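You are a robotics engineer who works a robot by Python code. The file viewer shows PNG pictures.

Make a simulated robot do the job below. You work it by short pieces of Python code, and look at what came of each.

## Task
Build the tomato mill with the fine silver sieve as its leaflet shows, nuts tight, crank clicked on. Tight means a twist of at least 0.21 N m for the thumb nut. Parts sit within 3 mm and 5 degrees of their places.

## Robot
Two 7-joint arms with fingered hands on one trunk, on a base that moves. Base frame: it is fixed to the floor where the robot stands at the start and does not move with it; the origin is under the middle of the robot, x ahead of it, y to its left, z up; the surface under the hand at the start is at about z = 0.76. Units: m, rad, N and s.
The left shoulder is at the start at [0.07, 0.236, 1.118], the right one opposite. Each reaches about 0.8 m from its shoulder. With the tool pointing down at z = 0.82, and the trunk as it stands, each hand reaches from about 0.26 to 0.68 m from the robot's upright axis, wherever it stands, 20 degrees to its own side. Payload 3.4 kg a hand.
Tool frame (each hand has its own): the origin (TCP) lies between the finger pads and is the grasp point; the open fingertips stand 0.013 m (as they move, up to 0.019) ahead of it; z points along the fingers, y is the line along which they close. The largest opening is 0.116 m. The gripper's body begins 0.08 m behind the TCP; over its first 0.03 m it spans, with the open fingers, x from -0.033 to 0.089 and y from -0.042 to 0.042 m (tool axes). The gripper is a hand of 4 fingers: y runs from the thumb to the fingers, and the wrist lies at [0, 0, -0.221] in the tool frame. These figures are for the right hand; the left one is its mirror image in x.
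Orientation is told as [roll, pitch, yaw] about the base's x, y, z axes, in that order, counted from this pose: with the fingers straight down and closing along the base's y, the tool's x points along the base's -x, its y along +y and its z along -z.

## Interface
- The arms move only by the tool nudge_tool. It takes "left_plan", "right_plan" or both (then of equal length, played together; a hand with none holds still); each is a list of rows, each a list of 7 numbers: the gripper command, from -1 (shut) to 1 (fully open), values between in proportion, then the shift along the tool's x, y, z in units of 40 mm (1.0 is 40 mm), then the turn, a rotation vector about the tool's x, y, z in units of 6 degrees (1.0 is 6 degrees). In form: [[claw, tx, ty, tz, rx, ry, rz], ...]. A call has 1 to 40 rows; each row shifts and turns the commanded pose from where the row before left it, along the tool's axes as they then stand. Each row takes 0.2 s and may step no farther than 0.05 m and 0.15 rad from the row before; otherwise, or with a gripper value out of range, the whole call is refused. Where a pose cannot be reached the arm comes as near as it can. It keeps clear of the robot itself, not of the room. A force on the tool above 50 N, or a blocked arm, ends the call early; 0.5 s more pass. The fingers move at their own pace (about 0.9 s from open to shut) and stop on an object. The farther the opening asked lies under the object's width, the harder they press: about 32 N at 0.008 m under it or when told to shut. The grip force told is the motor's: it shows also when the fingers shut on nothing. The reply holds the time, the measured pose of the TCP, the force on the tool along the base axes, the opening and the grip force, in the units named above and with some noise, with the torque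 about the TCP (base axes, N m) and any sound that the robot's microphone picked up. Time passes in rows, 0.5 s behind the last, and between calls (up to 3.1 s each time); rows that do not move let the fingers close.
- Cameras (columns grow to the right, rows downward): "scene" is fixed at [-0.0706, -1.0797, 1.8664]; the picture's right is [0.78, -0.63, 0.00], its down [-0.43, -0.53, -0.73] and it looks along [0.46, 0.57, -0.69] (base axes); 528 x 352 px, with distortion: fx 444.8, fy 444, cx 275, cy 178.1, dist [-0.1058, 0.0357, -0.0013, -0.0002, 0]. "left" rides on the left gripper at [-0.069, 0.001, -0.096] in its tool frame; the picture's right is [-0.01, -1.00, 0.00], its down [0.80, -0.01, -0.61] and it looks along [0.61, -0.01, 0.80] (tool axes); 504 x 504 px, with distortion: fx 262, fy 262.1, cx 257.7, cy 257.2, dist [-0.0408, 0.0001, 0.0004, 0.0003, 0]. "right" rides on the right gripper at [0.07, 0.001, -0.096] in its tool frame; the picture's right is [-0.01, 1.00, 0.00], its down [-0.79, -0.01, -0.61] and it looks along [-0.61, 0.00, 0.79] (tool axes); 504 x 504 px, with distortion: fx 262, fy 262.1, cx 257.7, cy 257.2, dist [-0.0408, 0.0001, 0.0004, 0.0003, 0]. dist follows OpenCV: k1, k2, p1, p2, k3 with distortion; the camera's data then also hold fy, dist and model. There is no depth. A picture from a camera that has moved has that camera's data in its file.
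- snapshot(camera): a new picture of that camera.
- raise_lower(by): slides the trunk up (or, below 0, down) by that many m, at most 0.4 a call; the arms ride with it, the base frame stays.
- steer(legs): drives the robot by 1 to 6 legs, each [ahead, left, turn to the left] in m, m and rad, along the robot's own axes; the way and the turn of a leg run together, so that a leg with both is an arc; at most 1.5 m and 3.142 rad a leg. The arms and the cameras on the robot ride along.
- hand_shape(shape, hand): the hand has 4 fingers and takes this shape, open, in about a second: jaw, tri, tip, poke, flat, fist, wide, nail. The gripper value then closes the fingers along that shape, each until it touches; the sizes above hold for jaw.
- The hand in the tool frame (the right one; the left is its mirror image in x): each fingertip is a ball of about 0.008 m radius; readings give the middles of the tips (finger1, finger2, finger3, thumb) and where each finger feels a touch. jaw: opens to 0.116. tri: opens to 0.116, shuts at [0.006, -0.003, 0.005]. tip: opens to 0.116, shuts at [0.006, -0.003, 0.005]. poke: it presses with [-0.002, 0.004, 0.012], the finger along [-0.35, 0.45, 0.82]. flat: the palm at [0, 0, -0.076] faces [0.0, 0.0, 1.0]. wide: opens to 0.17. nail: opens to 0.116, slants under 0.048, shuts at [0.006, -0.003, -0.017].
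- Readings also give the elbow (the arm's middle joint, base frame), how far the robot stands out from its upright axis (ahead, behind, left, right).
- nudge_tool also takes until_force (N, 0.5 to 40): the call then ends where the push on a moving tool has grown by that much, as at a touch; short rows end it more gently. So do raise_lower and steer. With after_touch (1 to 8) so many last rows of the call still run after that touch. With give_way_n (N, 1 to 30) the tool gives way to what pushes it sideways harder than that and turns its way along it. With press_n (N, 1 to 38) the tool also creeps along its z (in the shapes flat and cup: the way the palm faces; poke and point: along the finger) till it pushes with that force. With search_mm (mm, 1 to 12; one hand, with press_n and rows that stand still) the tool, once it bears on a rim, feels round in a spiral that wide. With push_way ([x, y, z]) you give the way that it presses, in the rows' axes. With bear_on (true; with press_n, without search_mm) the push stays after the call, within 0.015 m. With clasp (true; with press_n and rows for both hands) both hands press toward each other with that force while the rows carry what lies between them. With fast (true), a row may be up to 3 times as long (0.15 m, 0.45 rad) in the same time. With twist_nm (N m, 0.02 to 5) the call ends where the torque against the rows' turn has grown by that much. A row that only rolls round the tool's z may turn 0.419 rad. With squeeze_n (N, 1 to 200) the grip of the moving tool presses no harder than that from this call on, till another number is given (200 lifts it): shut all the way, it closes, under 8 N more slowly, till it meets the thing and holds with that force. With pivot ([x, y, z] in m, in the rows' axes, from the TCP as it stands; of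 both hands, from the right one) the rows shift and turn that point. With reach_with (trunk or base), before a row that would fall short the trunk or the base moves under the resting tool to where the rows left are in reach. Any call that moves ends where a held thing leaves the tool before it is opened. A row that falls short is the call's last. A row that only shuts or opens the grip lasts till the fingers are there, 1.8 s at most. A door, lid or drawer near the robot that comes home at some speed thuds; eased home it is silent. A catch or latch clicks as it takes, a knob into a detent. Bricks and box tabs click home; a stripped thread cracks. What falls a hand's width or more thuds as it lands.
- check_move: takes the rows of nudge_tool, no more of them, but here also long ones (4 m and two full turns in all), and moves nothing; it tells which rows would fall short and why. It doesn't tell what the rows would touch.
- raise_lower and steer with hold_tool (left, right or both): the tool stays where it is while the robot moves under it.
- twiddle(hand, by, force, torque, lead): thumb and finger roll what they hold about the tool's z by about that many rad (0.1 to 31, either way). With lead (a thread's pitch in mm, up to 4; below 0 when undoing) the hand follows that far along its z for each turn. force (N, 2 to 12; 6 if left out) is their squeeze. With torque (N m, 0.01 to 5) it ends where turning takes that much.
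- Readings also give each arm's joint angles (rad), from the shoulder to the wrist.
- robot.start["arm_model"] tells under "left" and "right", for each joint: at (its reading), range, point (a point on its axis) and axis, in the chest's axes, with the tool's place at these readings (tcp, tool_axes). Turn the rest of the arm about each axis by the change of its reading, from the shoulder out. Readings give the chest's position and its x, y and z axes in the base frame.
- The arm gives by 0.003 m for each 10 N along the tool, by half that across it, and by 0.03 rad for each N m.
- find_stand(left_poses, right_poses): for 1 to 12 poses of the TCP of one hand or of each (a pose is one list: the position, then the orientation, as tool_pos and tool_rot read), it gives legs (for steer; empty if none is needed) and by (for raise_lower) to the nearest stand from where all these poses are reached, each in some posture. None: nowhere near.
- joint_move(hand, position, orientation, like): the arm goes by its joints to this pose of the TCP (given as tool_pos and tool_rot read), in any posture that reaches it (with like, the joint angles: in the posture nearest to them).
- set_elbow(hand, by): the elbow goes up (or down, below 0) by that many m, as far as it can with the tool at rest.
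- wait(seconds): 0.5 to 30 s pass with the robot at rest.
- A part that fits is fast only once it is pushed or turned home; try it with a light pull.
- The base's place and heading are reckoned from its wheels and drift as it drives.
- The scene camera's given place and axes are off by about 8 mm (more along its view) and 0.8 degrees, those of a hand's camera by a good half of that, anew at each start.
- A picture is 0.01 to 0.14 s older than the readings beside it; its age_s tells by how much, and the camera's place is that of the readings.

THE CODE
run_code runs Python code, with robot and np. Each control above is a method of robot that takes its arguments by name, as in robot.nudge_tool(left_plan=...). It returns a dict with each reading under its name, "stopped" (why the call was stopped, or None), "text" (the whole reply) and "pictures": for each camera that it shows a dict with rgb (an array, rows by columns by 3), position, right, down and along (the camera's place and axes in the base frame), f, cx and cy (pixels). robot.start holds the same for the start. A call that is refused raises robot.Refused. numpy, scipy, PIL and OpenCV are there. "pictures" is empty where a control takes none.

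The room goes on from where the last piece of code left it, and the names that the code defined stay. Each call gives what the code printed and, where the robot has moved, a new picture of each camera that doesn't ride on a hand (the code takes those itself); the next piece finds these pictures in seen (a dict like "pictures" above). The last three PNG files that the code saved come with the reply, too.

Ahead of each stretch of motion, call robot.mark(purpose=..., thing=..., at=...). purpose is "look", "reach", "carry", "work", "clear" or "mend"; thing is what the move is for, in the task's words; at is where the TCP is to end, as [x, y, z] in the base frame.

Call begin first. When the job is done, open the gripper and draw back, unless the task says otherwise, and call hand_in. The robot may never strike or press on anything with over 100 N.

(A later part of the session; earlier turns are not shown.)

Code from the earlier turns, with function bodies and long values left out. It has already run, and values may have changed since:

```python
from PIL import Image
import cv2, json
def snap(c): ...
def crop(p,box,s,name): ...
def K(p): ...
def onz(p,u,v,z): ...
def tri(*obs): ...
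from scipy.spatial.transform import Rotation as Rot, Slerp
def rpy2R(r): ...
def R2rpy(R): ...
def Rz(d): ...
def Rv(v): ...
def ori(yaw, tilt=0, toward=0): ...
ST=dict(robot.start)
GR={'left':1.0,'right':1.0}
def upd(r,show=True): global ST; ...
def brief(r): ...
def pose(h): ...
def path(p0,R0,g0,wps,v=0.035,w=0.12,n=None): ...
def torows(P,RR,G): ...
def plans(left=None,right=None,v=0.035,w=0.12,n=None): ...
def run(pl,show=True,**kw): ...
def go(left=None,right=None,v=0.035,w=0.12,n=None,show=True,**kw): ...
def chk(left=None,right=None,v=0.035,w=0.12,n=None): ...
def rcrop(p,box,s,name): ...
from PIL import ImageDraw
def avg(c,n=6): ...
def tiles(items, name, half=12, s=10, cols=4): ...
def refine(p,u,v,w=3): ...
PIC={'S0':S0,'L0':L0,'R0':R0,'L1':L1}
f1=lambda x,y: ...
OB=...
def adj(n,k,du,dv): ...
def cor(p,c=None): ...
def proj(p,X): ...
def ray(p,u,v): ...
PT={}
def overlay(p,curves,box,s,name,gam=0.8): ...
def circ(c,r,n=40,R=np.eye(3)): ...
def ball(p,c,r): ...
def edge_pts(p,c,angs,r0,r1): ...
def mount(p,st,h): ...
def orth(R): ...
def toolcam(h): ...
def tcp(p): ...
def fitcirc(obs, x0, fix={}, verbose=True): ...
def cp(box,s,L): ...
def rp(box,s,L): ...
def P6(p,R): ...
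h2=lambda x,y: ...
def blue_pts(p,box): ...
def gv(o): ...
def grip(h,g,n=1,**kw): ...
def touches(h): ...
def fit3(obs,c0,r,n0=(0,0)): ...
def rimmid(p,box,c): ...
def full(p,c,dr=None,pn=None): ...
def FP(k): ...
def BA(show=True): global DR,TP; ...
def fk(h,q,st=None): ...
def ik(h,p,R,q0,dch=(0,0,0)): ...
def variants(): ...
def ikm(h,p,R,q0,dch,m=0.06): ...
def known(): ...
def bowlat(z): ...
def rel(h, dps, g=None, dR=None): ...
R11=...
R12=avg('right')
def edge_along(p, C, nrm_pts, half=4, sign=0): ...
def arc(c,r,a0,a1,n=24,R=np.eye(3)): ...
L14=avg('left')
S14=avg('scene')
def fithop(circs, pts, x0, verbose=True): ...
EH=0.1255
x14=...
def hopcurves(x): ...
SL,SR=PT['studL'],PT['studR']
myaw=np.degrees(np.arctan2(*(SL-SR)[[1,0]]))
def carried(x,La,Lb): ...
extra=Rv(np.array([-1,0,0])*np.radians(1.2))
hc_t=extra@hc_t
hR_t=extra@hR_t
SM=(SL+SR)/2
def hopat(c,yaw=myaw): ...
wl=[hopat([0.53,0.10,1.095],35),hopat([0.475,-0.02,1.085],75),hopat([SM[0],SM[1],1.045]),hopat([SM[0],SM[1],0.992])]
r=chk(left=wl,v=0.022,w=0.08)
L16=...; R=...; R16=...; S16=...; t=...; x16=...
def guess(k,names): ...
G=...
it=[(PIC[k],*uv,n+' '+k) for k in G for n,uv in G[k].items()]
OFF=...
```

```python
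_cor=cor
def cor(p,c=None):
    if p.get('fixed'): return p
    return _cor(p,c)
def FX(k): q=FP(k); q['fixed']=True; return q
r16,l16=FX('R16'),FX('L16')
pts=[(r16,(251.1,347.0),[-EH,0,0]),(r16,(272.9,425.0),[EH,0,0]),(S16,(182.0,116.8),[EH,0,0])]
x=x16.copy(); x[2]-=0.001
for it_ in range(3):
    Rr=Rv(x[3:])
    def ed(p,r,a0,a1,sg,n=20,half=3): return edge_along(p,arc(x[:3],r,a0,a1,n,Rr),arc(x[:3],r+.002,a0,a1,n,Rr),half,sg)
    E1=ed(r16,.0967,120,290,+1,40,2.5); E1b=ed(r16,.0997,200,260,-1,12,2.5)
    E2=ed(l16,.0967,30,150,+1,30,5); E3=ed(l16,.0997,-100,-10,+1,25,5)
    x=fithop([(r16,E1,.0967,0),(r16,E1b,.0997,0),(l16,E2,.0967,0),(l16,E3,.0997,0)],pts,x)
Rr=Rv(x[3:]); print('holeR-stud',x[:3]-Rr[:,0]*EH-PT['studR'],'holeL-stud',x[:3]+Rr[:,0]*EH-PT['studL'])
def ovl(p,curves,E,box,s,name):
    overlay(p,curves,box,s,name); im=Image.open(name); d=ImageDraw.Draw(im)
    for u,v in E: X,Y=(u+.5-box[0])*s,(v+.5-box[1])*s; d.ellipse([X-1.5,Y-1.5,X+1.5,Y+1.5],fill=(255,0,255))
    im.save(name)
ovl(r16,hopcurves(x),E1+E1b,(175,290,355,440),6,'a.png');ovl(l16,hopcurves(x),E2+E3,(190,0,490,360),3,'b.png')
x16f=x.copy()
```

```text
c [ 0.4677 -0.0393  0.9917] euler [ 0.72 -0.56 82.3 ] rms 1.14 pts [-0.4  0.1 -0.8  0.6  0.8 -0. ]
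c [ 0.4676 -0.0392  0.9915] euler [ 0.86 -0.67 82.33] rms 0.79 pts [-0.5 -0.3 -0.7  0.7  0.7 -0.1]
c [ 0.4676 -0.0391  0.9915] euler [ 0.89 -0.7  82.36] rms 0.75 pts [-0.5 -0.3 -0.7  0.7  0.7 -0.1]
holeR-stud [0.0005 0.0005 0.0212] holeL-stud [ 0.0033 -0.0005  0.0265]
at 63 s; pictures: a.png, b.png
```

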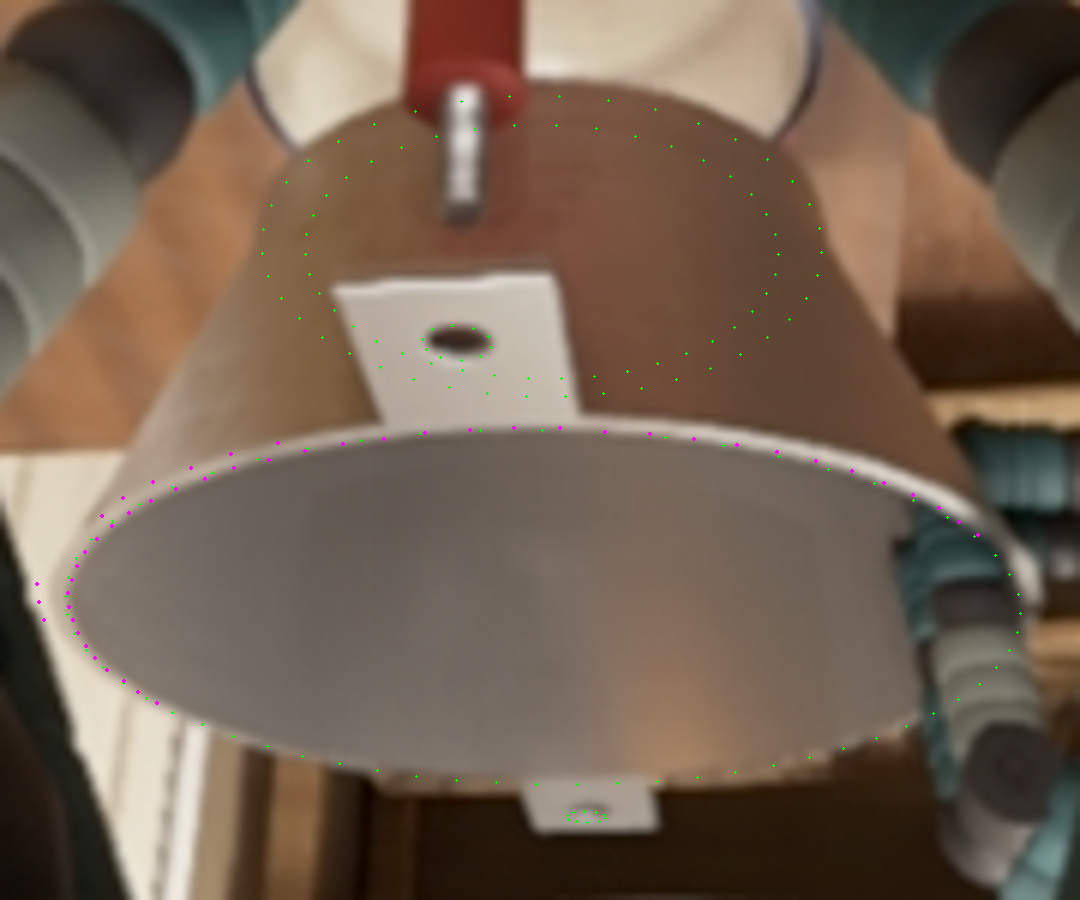

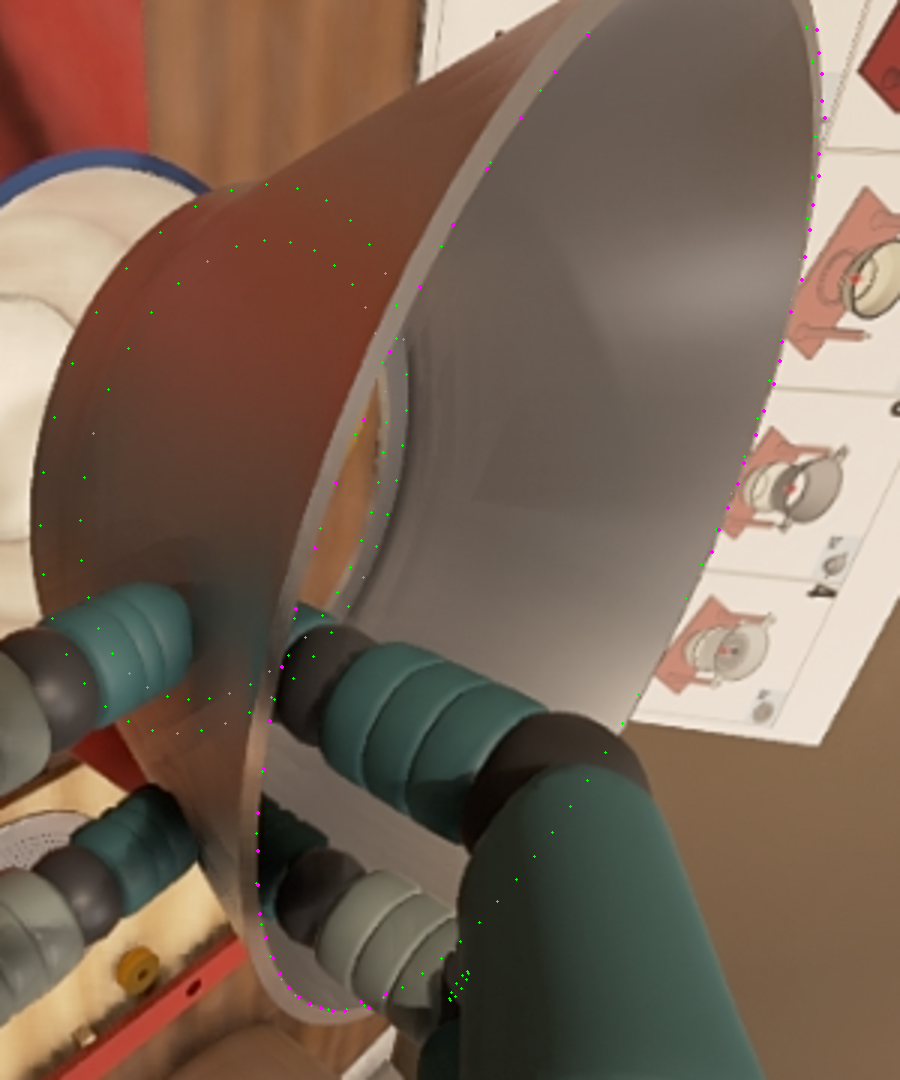

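```python
def relw(h,d,rot=(0,0,0),about=None,g=None):
    p,R=pose(h); D=Rv(np.radians(rot)); a=p if about is None else np.array(about)
    return (a+D@(p-a)+np.array(d),D@R,g)
w_=relw('left',[-0.0002,0,-0.016],[0,0,0.4],PT['studR']+[0,0,.02])
robot.mark(purpose='carry',thing='hopper',at=(w_[0]-[0,0,0.028]).tolist())
go(left=[w_],n=4)
R17=avg('right');L17=avg('left');S17=avg('scene')
def track(k0,pnew,knew,names,half=7):
    # carry a picture's picks over to a new picture from nearly the same place
    PIC[knew]=pnew; g0=cv2.cvtColor(PIC[k0]['rgb'],cv2.COLOR_RGB2GRAY);g1=cv2.cvtColor(pnew['rgb'],cv2.COLOR_RGB2GRAY)
    P0=np.array([OB[n][k0] for n in names],np.float32)[:,None]
    P1,st,er=cv2.calcOpticalFlowPyrLK(g0,g1,P0,None,winSize=(2*half+1,)*2,maxLevel=1)
    return (P1-P0)[:,0]
print(track('R16',R17,'R17',['nut1','nut2','knob','bh3','baseNR']))
crop(R17,(215,290,305,440),7,'a.png')
tiles([(R17,251.3,330,'earR'),(R17,273,413,'earL'),(S17,182.2,121,'earL S')],'b.png',half=12,s=14,cols=3)
```

```text
t 63.9 stopped: None
  left pos [ 0.3772 -0.0292  0.9561] rpy [-43.5  -0.5  81.8] F [0.4, 0.8, -3.2] T [0.07, 0.26, 0.0] open 0.0097 gf 32.2
  right pos [ 0.4054 -0.2956  1.0182] rpy [ 0.  -5.9 76. ] F [-0.4, 0.6, -0.2] T [0.01, 0.02, 0.04] open 0.04 gf 0.1
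  > left joints allow a turn about the tool's z of: [4.363, -1.222]
[[-0.0518 -0.1228]
 [-0.0613 -0.0831]
 [ 0.0087 -0.0818]
 [-0.0695 -0.2358]
 [ 0.2699 -0.0983]]
at 64 s; pictures: scene, a.png, b.png
```

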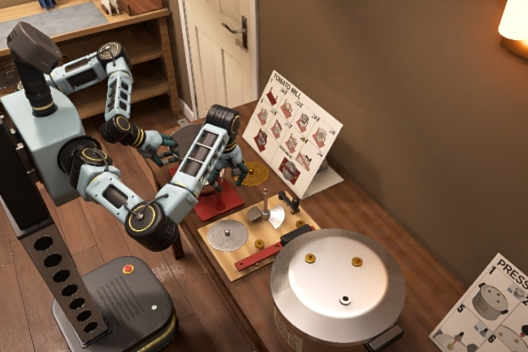

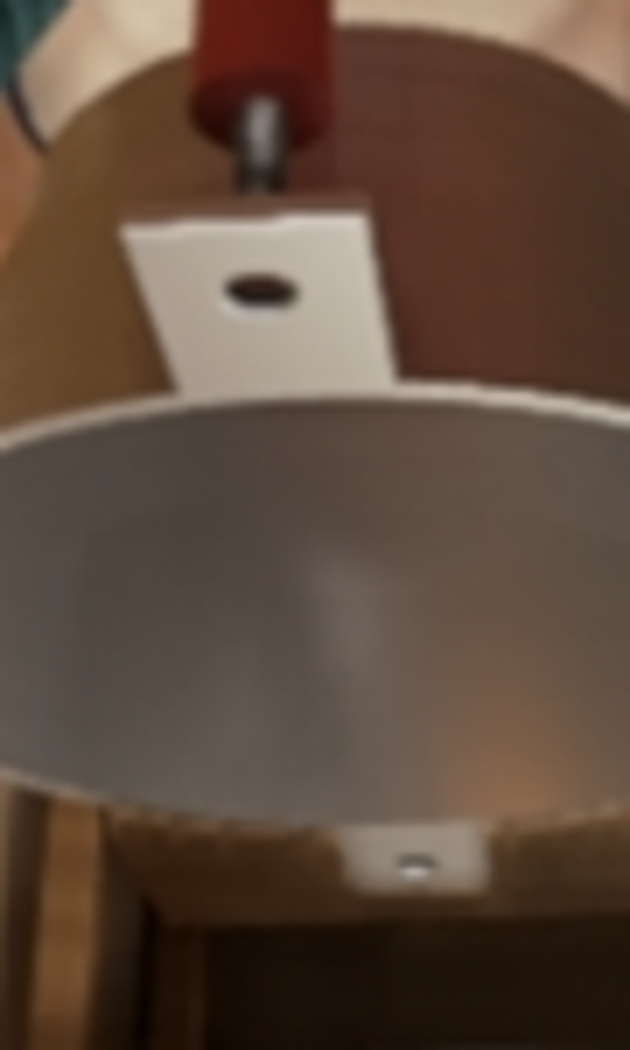

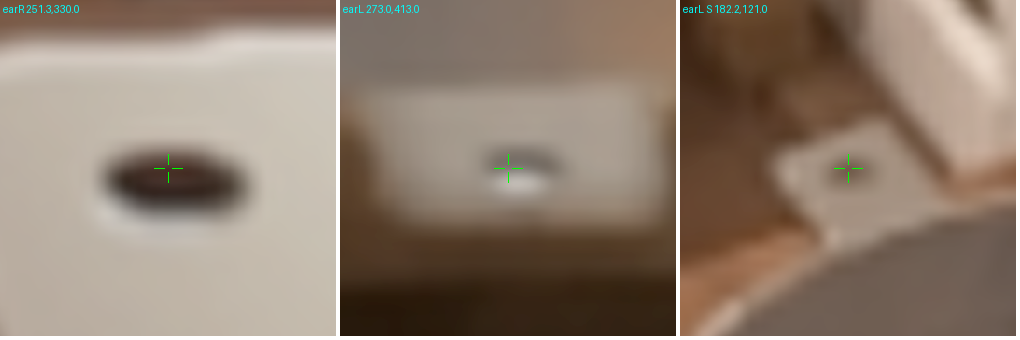

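```python
z0=pose('left')[0][2]
run(rel('left',[[0,0,-0.002]]*6+[[0,0,-0.003]]*8),until_force=3)
print('sunk',z0-pose('left')[0][2])
R18=avg('right');S18=avg('scene')
crop(R18,(215,290,305,440),7,'a.png');crop(S18,(160,100,230,170),10,'b.png')
```

```text
t 66.0 stopped: stopped in row 8 (left hand): the force on the tool changed by as much as was asked; the commanded pose now lies on the row's line, as far along as the tool got
  left pos [ 0.3784 -0.0285  0.9435] rpy [-43.6  -0.8  82.1] F [-0.2, 0.3, -2.4] T [0.07, 0.27, 0.03] open 0.0097 gf 32.2
  right pos [ 0.4055 -0.2957  1.0181] rpy [ 0.  -5.9 76. ] F [0.6, -0.3, 0.9] T [0.01, 0.02, 0.02] open 0.04 gf 0.2
  > left joints allow a turn about the tool's z of: [3.665, -1.222]
  > stopped in row 8 (left hand): the force on the tool changed by as much as was asked; the commanded pose now lies on the row's line, as far along as the tool got
sunk 0.012599999999999945
at 66 s; pictures: scene, a.png, b.png
```

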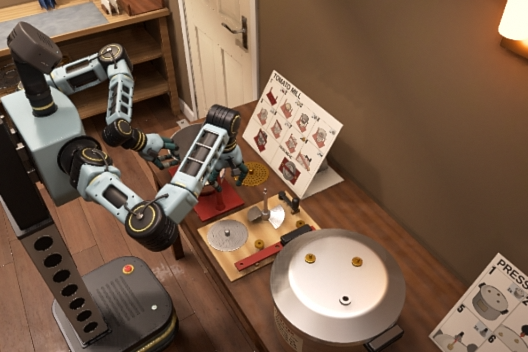

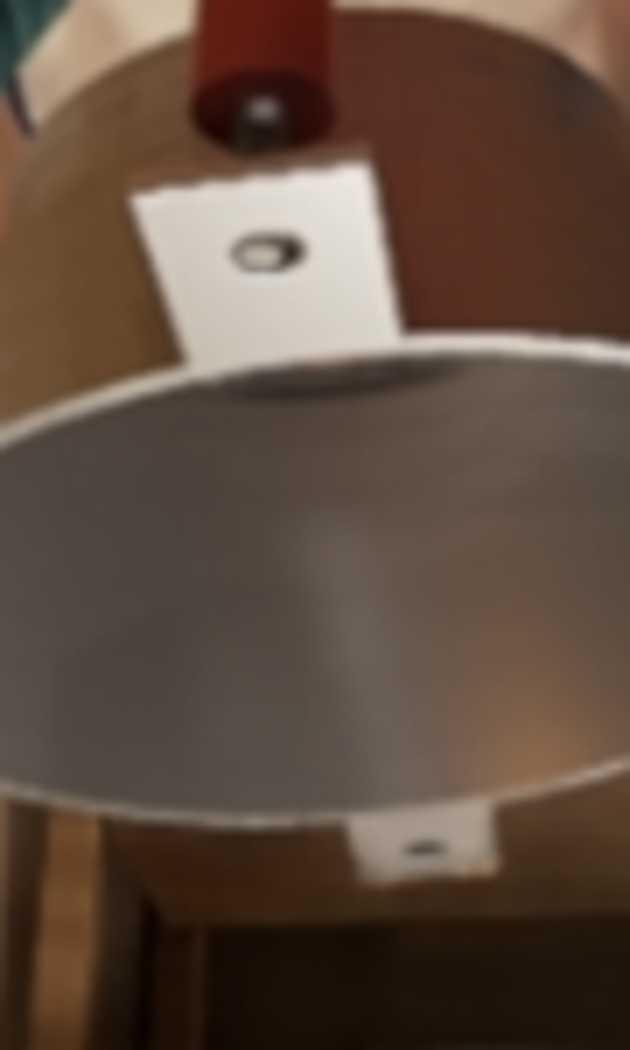

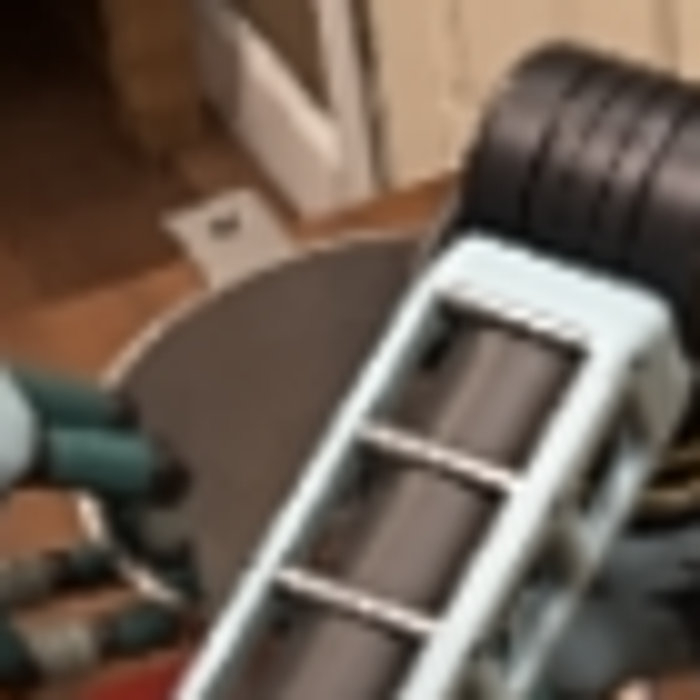

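```python
L18=avg('left')
def like(q,p): r=dict(q); r['rgb']=p['rgb']; return r
print(track('R16',R18,'R18',['nut1','nut2','knob','bh3','baseNR']))
r18=like(r16,R18)
tiles([(R18,252.8,325.6,'earR'),(R18,275.3,411,'earL'),(S18,182.2,122,'earL S'),(R12,251.1,326,'studR'),(R12,273.1,406.4,'studL'),(S14,183,148,'studL S')],'a.png',half=12,s=14,cols=3)
print(proj(cor(S18),PT['studL']),proj(r18,PT['studL']))
tiles([(S14,*proj(cor(S18),PT['studL'])[0],'studL S')],'b.png',half=12,s=14,cols=1)
x=x16f.copy(); x[2]=0.973; x[3:]=(Rot.from_rotvec([0,-0.07,0])*Rot.from_rotvec(x[3:])).as_rotvec()
pts=[(r18,(252.8,325.6),[-EH,0,0]),(r18,(275.3,411.4),[EH,0,0]),(S18,(182.2,122),[EH,0,0])]
for it_ in range(4):
    Rr=Rv(x[3:]); E1=ed(r18,.0967,120,330,+1,50,3.5)
    x=fithop([(r18,E1,.0967,0)],pts,x)
Rr=Rv(x[3:]); print('holeR-stud',x[:3]-Rr[:,0]*EH-PT['studR'],'holeL-stud',x[:3]+Rr[:,0]*EH-PT['studL'])
ovl(r18,hopcurves(x),E1,(175,280,355,430),6,'c.png')
```

```text
[[ 0.0214  0.0463]
 [ 0.0461  0.0247]
 [ 0.0428  0.0241]
 [ 0.0561 -0.0714]
 [ 0.4583 -0.0163]]
[[182.7448 123.2798]] [[273.7516 407.5268]]
c [ 0.4657 -0.0363  0.9699] euler [-4.41 -1.   82.96] rms 1.4 pts [-0.3  1.  -1.2  0.2  0.  -0.3]
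c [ 0.4642 -0.0383  0.9703] euler [-4.74 -0.82 83.24] rms 0.51 pts [ 0.1  0.5 -0.1 -0.2 -0.2  0.1]
c [ 0.4642 -0.0382  0.9703] euler [-4.76 -0.82 83.24] rms 0.53 pts [ 0.   0.5 -0.1 -0.2 -0.2  0.1]
c [ 0.4642 -0.0382  0.9702] euler [-4.76 -0.81 83.24] rms 0.53 pts [ 0.   0.5 -0.1 -0.2 -0.3  0.1]
holeR-stud [-0.001   0.0011 -0.0003] holeL-stud [-0.002   0.0006  0.0054]
at 66 s; pictures: a.png, b.png, c.png
```

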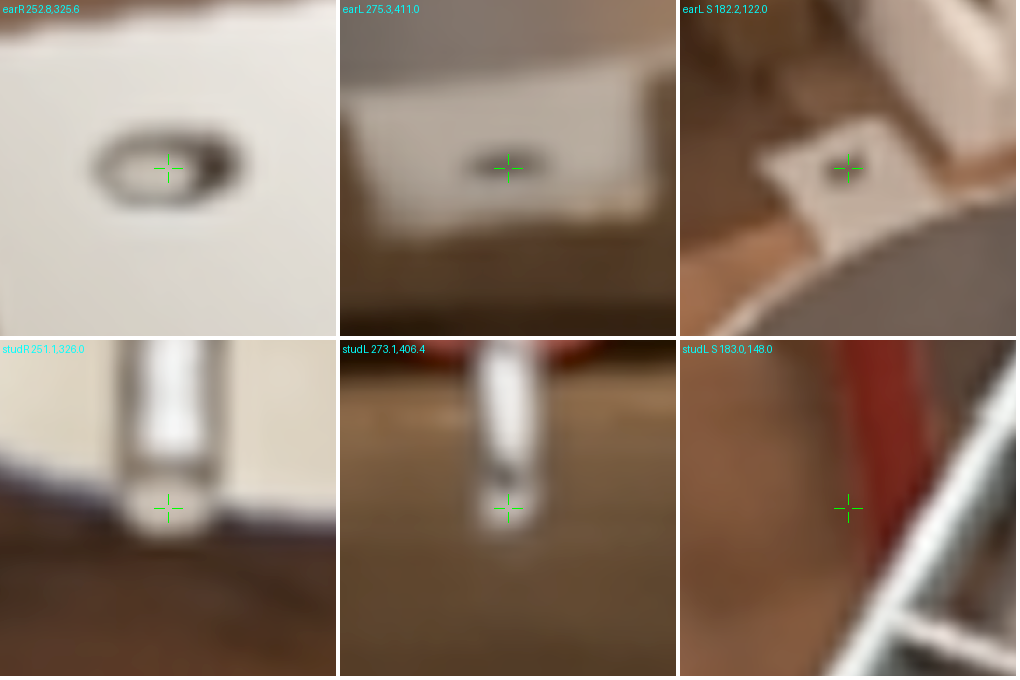

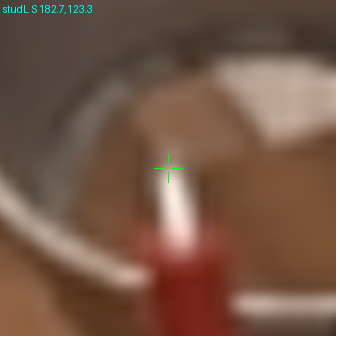

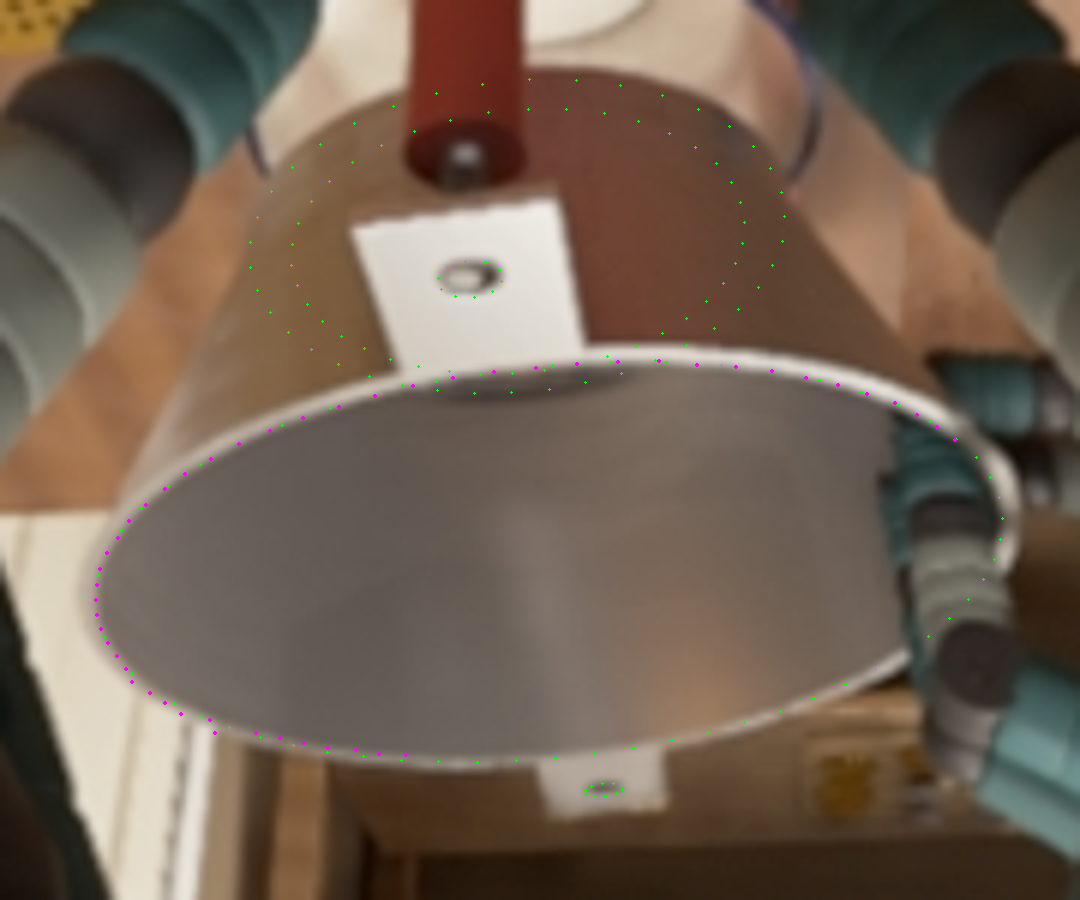

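```python
w_=relw('left',[0.0018,-0.0009,0.0005],[0,0,-0.25],x[:3])
robot.mark(purpose='carry',thing='hopper',at=(w_[0]-[0,0,0.017]).tolist())
go(left=[w_],n=3)
R19=avg('right');S19=avg('scene')
crop(R19,(215,290,305,440),7,'a.png')
tiles([(R19,252.8,325.6,'earR'),(R19,273.6,407,'earL'),(S19,182.7,123.3,'earL S')],'b.png',half=12,s=14,cols=3)
```

```text
t 66.9 stopped: None
  left pos [ 0.3787 -0.0295  0.9461] rpy [-43.5  -0.6  81.8] F [-0.2, 0.6, -3.2] T [0.02, 0.29, 0.01] open 0.0101 gf 31.9
  right pos [ 0.4053 -0.2956  1.0182] rpy [ 0.  -5.9 76. ] F [0.5, -0.4, -0.1] T [0.03, 0.03, 0.01] open 0.04 gf 0.0
  > left joints allow a turn about the tool's z of: [3.84, -1.222]
at 67 s; pictures: scene, a.png, b.png
```

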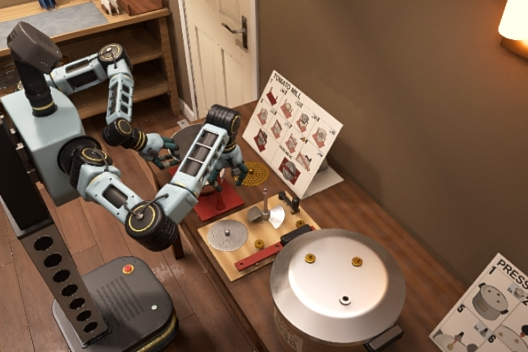

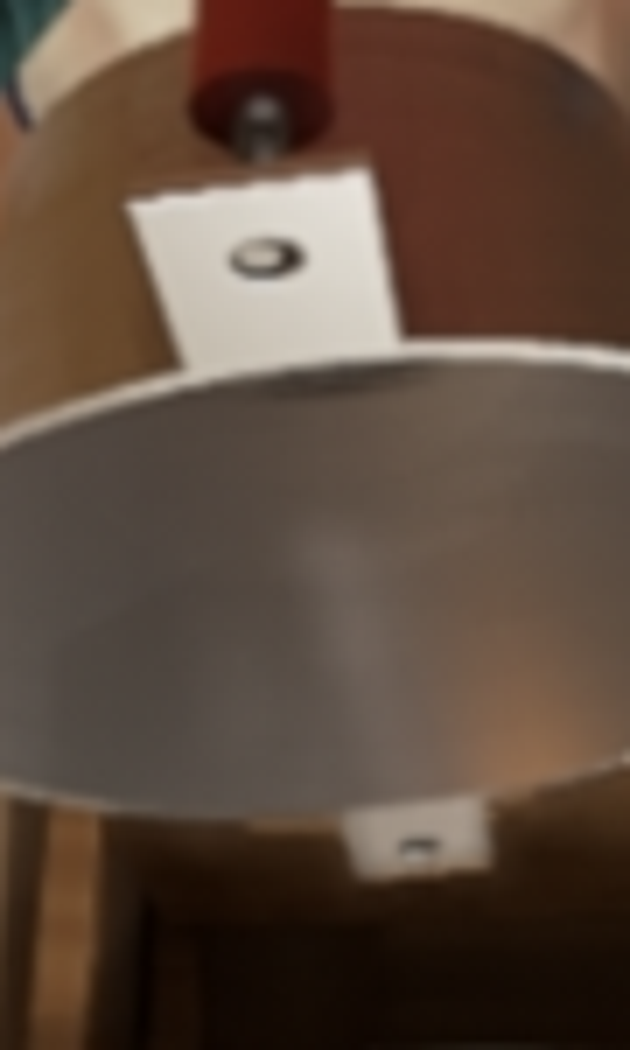

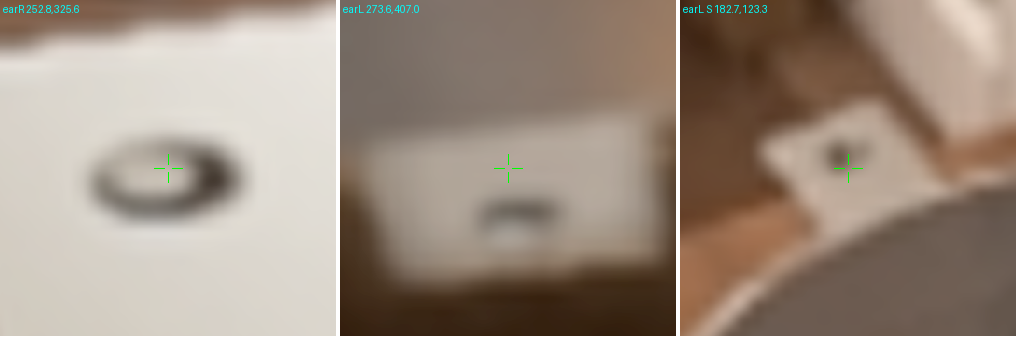

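```python
ax=(PT['studL']-PT['studR'])*[1,1,0]; ax/=np.linalg.norm(ax)
w_=relw('left',[0.0015,-0.0002,0.0],ax*3.0,x[:3])
go(left=[w_],n=4)
R20=avg('right');S20=avg('scene')
print(track('R16',R20,'R20',['nut1','nut2','knob','bh3','baseNR']))
crop(R20,(215,290,305,440),7,'a.png')
tiles([(R20,251.6,326.2,'earR'),(R20,273.6,407,'earL'),(S20,182.7,123.3,'earL S')],'b.png',half=12,s=14,cols=3)
```

```text
t 68.0 stopped: None
  left pos [ 0.3796 -0.0297  0.9494] rpy [-41.   -0.7  81.9] F [-0.3, -0.1, -3.2] T [0.03, 0.28, -0.03] open 0.0101 gf 31.8
  right pos [ 0.4053 -0.2957  1.0182] rpy [ 0.  -5.9 76. ] F [0.1, -0.3, 0.6] T [0.02, -0.01, 0.02] open 0.04 gf 0.0
  > left joints allow a turn about the tool's z of: [5.061, -1.222]
[[-0.101   0.0412]
 [-0.0563  0.0406]
 [-0.0118 -0.0359]
 [-0.0694 -0.071 ]
 [-0.0541  0.024 ]]
at 68 s; pictures: scene, a.png, b.png
```

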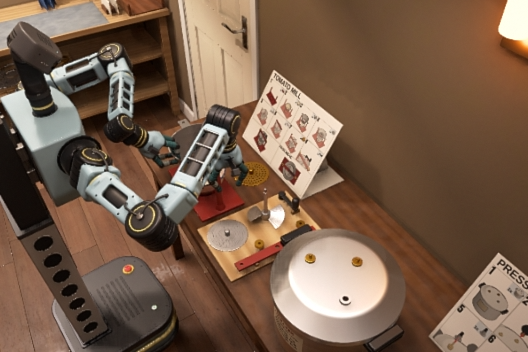

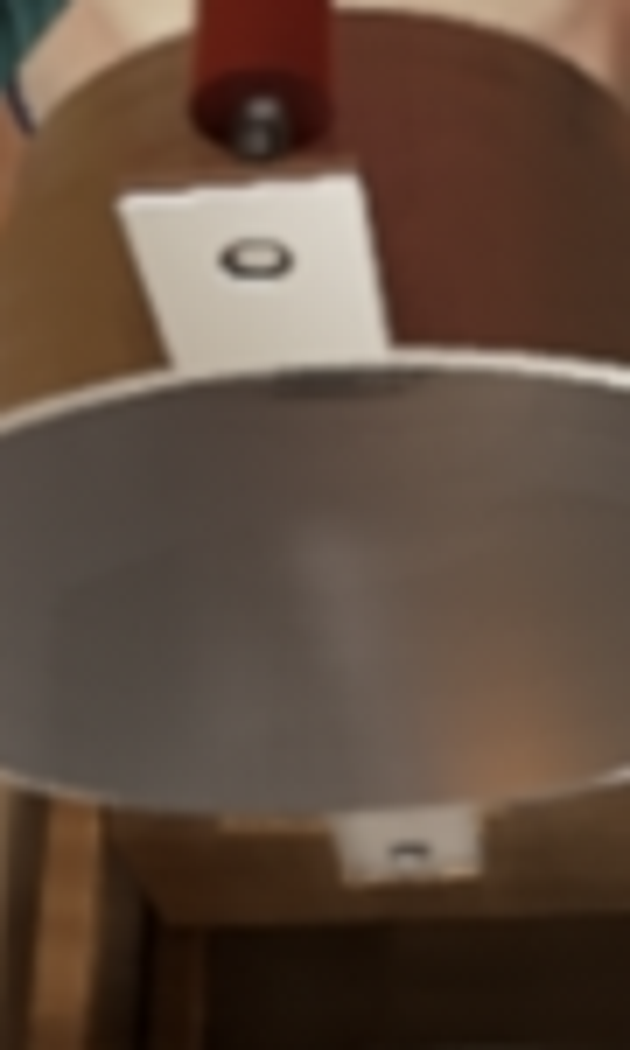

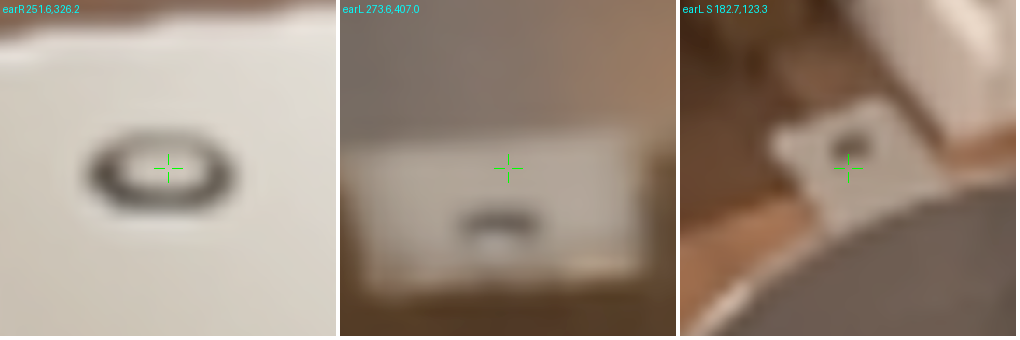

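```python
z0=pose('left')[0][2]
run(rel('left',[[0,0,-0.002]]*5+[[0,0,-0.003]]*7),until_force=3.5)
print('sunk',z0-pose('left')[0][2])
R21=avg('right');S21=avg('scene')
crop(R21,(175,270,355,440),6,'a.png');crop(S21,(160,100,230,170),10,'b.png')
```

```text
t 71.2 stopped: stopped in row 12 (left hand): the force on the tool changed by as much as was asked; the commanded pose now lies on the row's line, as far along as the tool got
  left pos [ 0.3811 -0.0294  0.9221] rpy [-40.8  -0.7  81.9] F [1.0, 0.3, -2.7] T [0.01, 0.26, 0.04] open 0.0096 gf 32.3
  right pos [ 0.4054 -0.2957  1.0181] rpy [ 0.  -5.9 76. ] F [-0.7, 0.2, -0.2] T [0.02, 0.0, -0.02] open 0.04 gf 0.0
  > left joints allow a turn about the tool's z of: [3.665, -1.396]
  > stopped in row 12 (left hand): the force on the tool changed by as much as was asked; the commanded pose now lies on the row's line, as far along as the tool got
sunk 0.02729999999999999
at 71 s; pictures: scene, a.png, b.png
```

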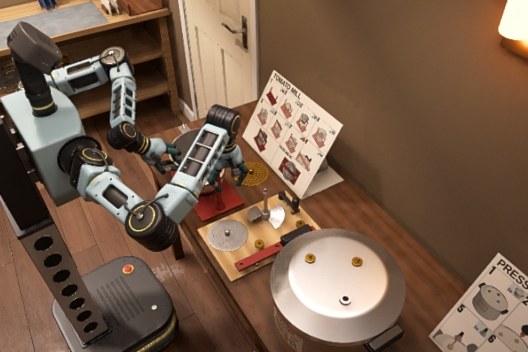

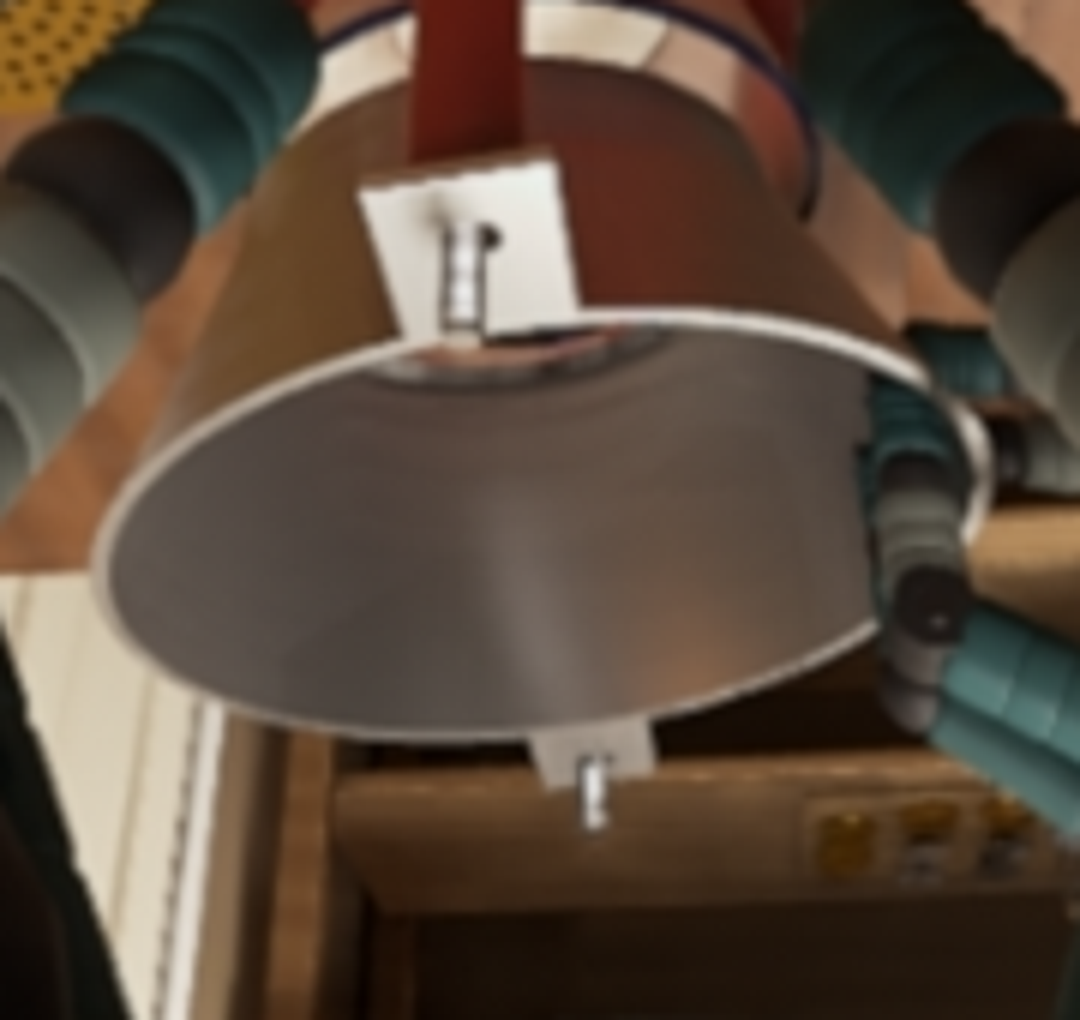

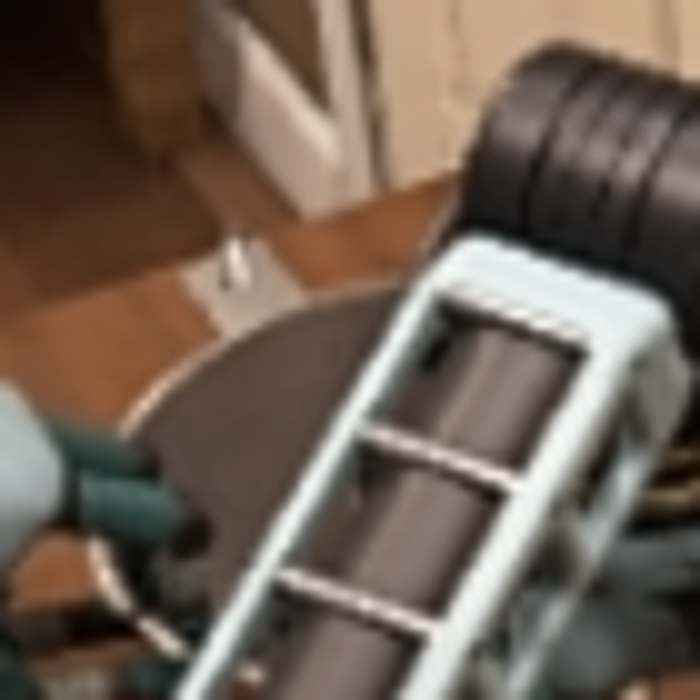

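```python
robot.mark(purpose='clear',thing='hopper',at=[0.485,0.18,1.06])
grip('left',gv(0.055))
R22=avg('right'); r22=like(r16,R22)
x=np.r_[(PT['studL']+PT['studR'])[:2]/2,0.948,0,0,np.radians(83)]
for it_ in range(4):
    Rr=Rv(x[3:]); E1=ed(r22,.0967,120,330,+1,50,3.5)
    x=fithop([(r22,E1,.0967,0)],[(r22,tuple(proj(r22,[*PT['studR'][:2],x[2]])[0]),[-EH,0,0]),(r22,tuple(proj(r22,[*PT['studL'][:2],x[2]])[0]),[EH,0,0])],x)
ovl(r22,hopcurves(x),E1,(175,265,355,425),6,'a.png')
```

```text
t 72.3 stopped: None
  left pos [ 0.3811 -0.0286  0.9223] rpy [-40.7  -0.8  81.8] F [-0.3, 0.9, 0.1] T [-0.01, -0.02, 0.0] open 0.0551 gf 0.0
  right pos [ 0.4051 -0.2956  1.0182] rpy [ 0.  -5.9 76. ] F [-0.4, 0.2, -0.4] T [-0.04, 0.01, 0.01] open 0.04 gf 0.1
  > left joints allow a turn about the tool's z of: [3.665, -1.396]
c [ 0.4665 -0.0367  0.9473] euler [-0.92  0.26 83.01] rms 0.89 pts [-0.1  1.4 -0.2 -0.4]
c [ 0.4667 -0.0365  0.947 ] euler [-1.15  0.37 82.97] rms 1.15 pts [-0.1  2.2 -0.4 -0.2]
c [ 0.4667 -0.0366  0.947 ] euler [-1.16  0.44 82.96] rms 1.21 pts [-0.1  2.4 -0.4 -0.1]
c [ 0.4667 -0.0366  0.947 ] euler [-1.18  0.44 82.96] rms 1.21 pts [-0.1  2.4 -0.4 -0.1]
at 72 s; pictures: scene, a.png
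```

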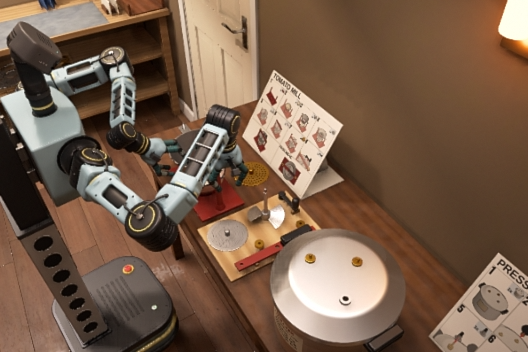

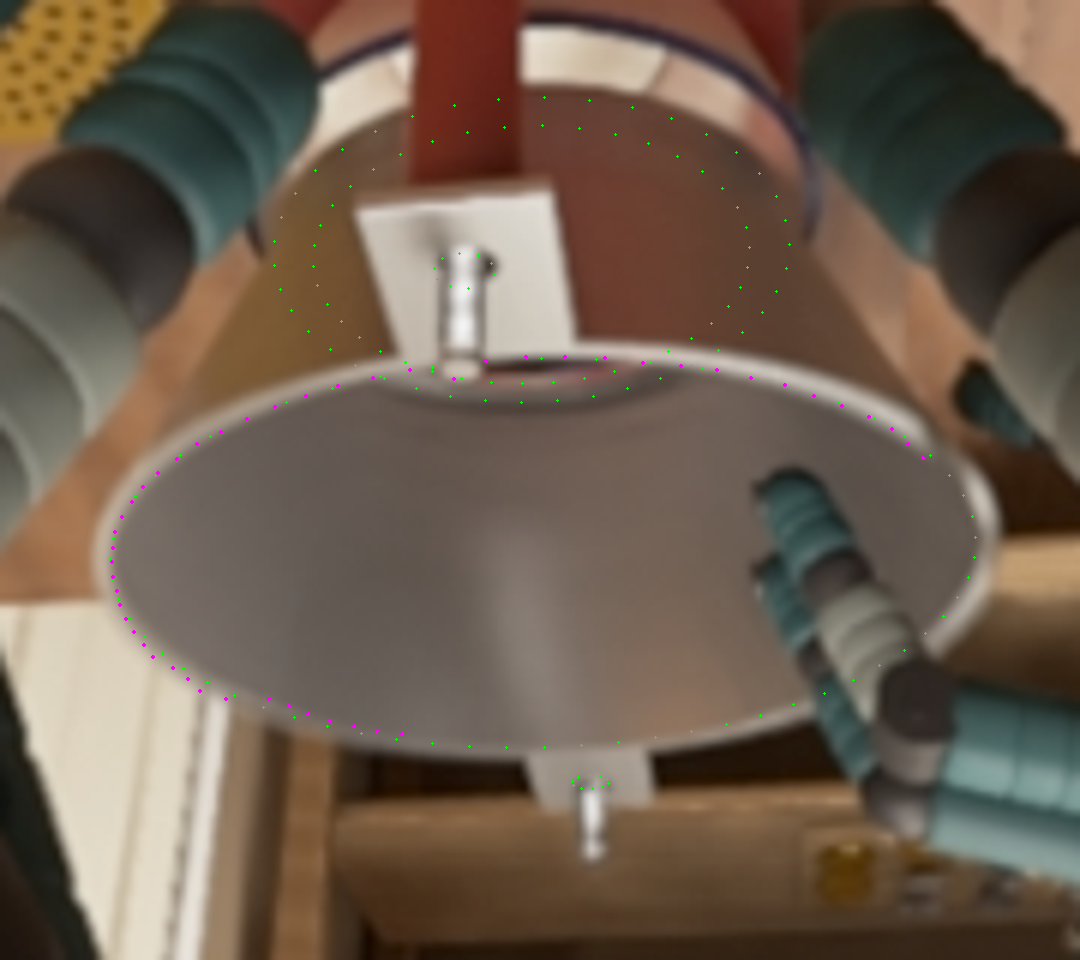

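```python
robot.mark(purpose='reach',thing='silver sieve',at=[0.40,-0.278,0.785])
upd(robot.hand_shape(shape='tri',hand='right')); GR['right']=1.0
print(touches('right'))
R23=avg('right'); crop(R23,(0,0,504,504),2,'a.png')
sv=fitcirc([(r16,[h2(*a) for a in [(432,238),(463,153),(540,119),(620,156),(650,236),(620,320),(542,352),(464,319)]])],[.40,-.278,.772,.065],{2:.772})
crop(R12,(250,105,290,145),20,'b.png')
```

```text
t 73.4 stopped: None
  left pos [ 0.3811 -0.0287  0.9223] rpy [-40.7  -0.8  81.8] F [-0.2, 0.3, 0.6] T [0.02, 0.0, -0.01] open 0.0549 gf 0.1
  right pos [ 0.4052 -0.2956  1.0182] rpy [ 0.  -5.9 76. ] F [0.2, 1.2, 0.7] T [0.0, 0.03, 0.02] open 0.1157 gf 0.0
['right_fingertips: [[0.0187, 0.0636, 0.0048], [-0.0194, 0.0655, 0.0043], [-0.019, -0.0656, 0.0048], [0.0194, -0.065, 0.0054]]']
[ 0.4013 -0.2784  0.772   0.065 ] rms mm 1.14
at 73 s; pictures: scene, a.png, b.png
```

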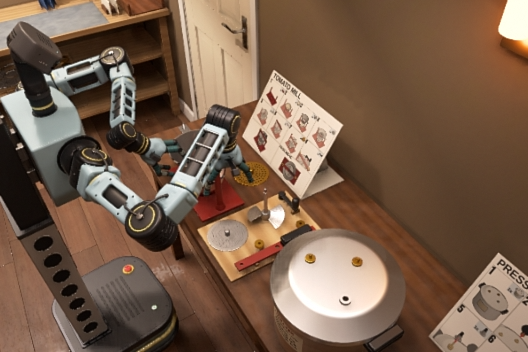

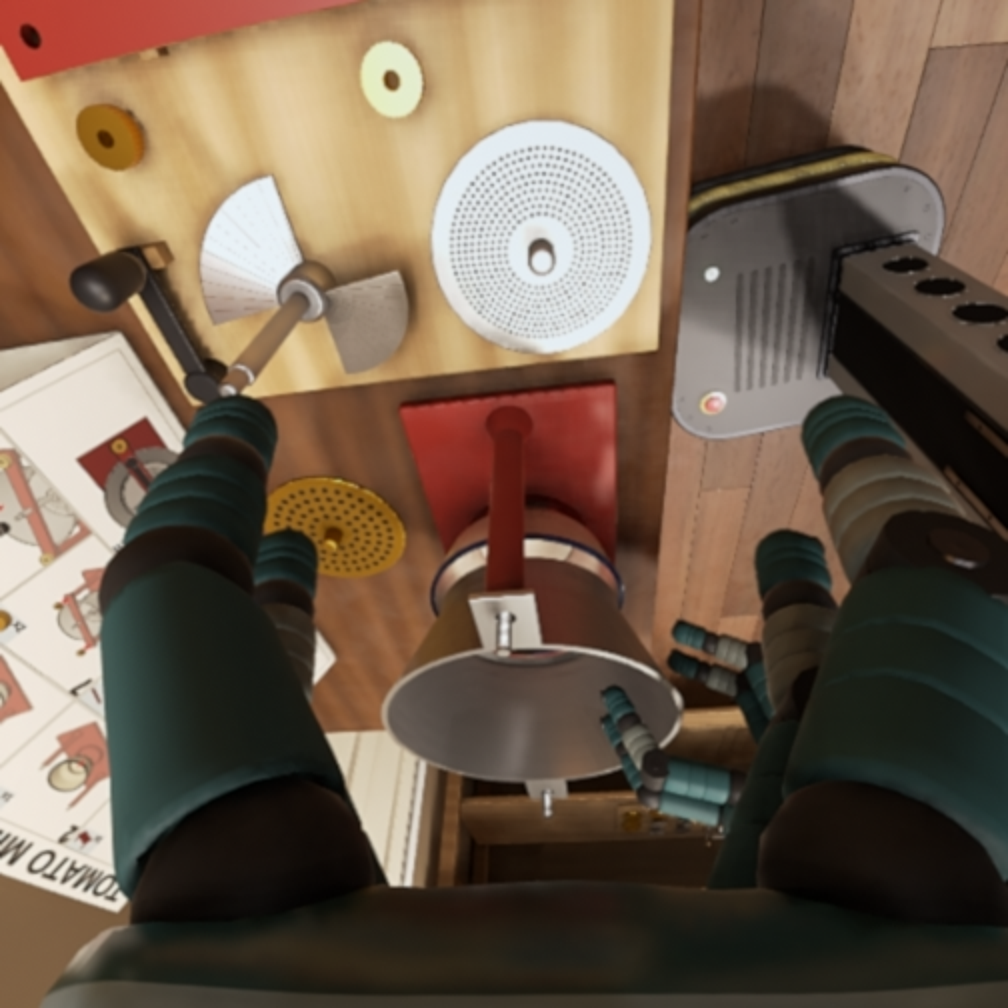

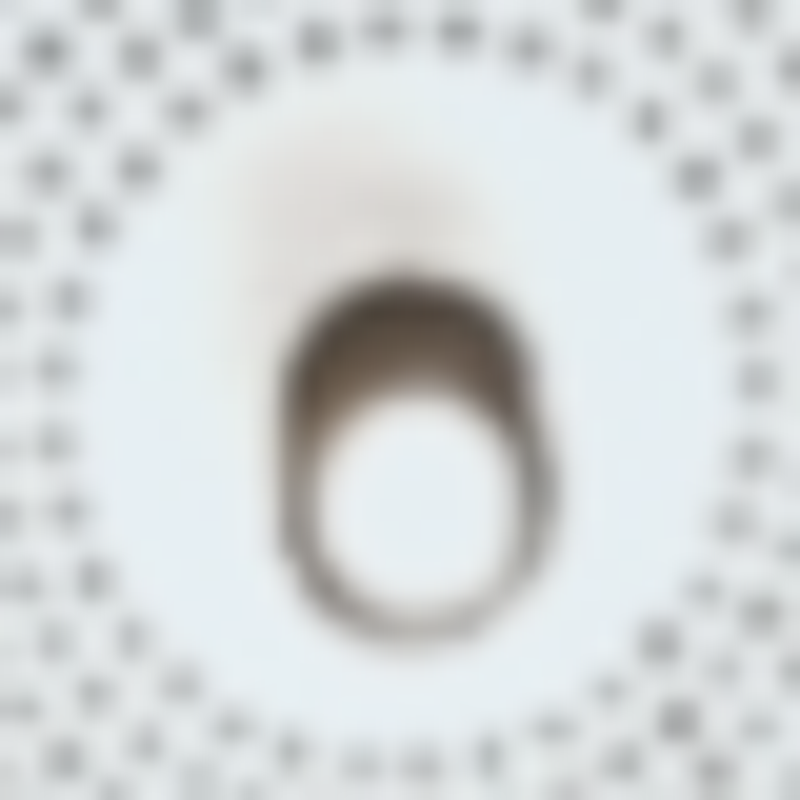

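```python
GP=np.array([0.006,-0.003,0.005])
Rs=ori(40); kn=np.r_[PT['knob'][:2],0.7825]
ps=kn-Rs@GP
p,R=pose('left')
pl_=np.array([0.485,0.185,1.06])
wl=[(p-R[:,2]*0.04+[0,0,0.012],ori(82,36,-8)),([0.375,0.03,1.04],ori(82,18,-8),0.5),(pl_,ori(83),1.0)]
wr=[(ps+[0,-0.005,0.12],ori(50),gv(0.06)),(ps+[0,0,0.04],Rs,gv(0.045))]
r=chk(left=wl,right=wr,v=0.03)
if 'every row' in r['text']:
    robot.mark(purpose='reach',thing='silver sieve',at=ps.tolist())
    go(left=wl,right=wr,v=0.03); print(ST['right_joint angles'],ST['right_elbow'],touches('right'))
    R24=avg('right');L24=avg('left')
    overlay(R24,[[PT['knob']],circ(sv[:3],sv[3])],(0,0,504,504),2,'a.png');overlay(L24,known(),(0,0,504,504),2,'b.png')
```

```text
15 rows: every row is in reach
left fingertips at the last pose, as now bent (base frame): [[0.452, 0.208, 1.055], [0.446, 0.17, 1.054], [0.518, 0.162, 1.055], [0.523, 0.199, 1.054]]
right fingertips at the last pose, as now bent (base frame): [[0.347, -0.232, 0.824], [0.377, -0.209, 0.824], [0.46, -0.309, 0.824], [0.431, -0.333, 0.824]]
t 77.0 stopped: None
  left pos [0.4855 0.1849 1.0585] rpy [-0.1  0.3 83. ] F [-0.5, 0.4, 0.1] T [0.01, 0.0, -0.01] open 0.1153 gf 0.1
  right pos [ 0.4054 -0.2719  0.8277] rpy [-0.1  0.  40.2] F [-0.2, 0.6, -0.5] T [0.01, 0.02, -0.02] open 0.0462 gf 0.1
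  > left joints allow a turn about the tool's z of: [4.014, -2.094]
  > right joints allow a turn about the tool's z of: [1.396, -4.363]
[0.777, 1.511, -0.984, 2.093, -1.714, 1.414, 1.452] [0.1355, -0.4123, 1.1015] ['right_fingertips: [[0.0194, 0.0309, 0.0042], [-0.0192, 0.0301, 0.0035], [-0.0192, -0.0302, 0.0051], [0.0184, -0.0309, 0.0039]]']
at 77 s; pictures: scene, a.png, b.png
```

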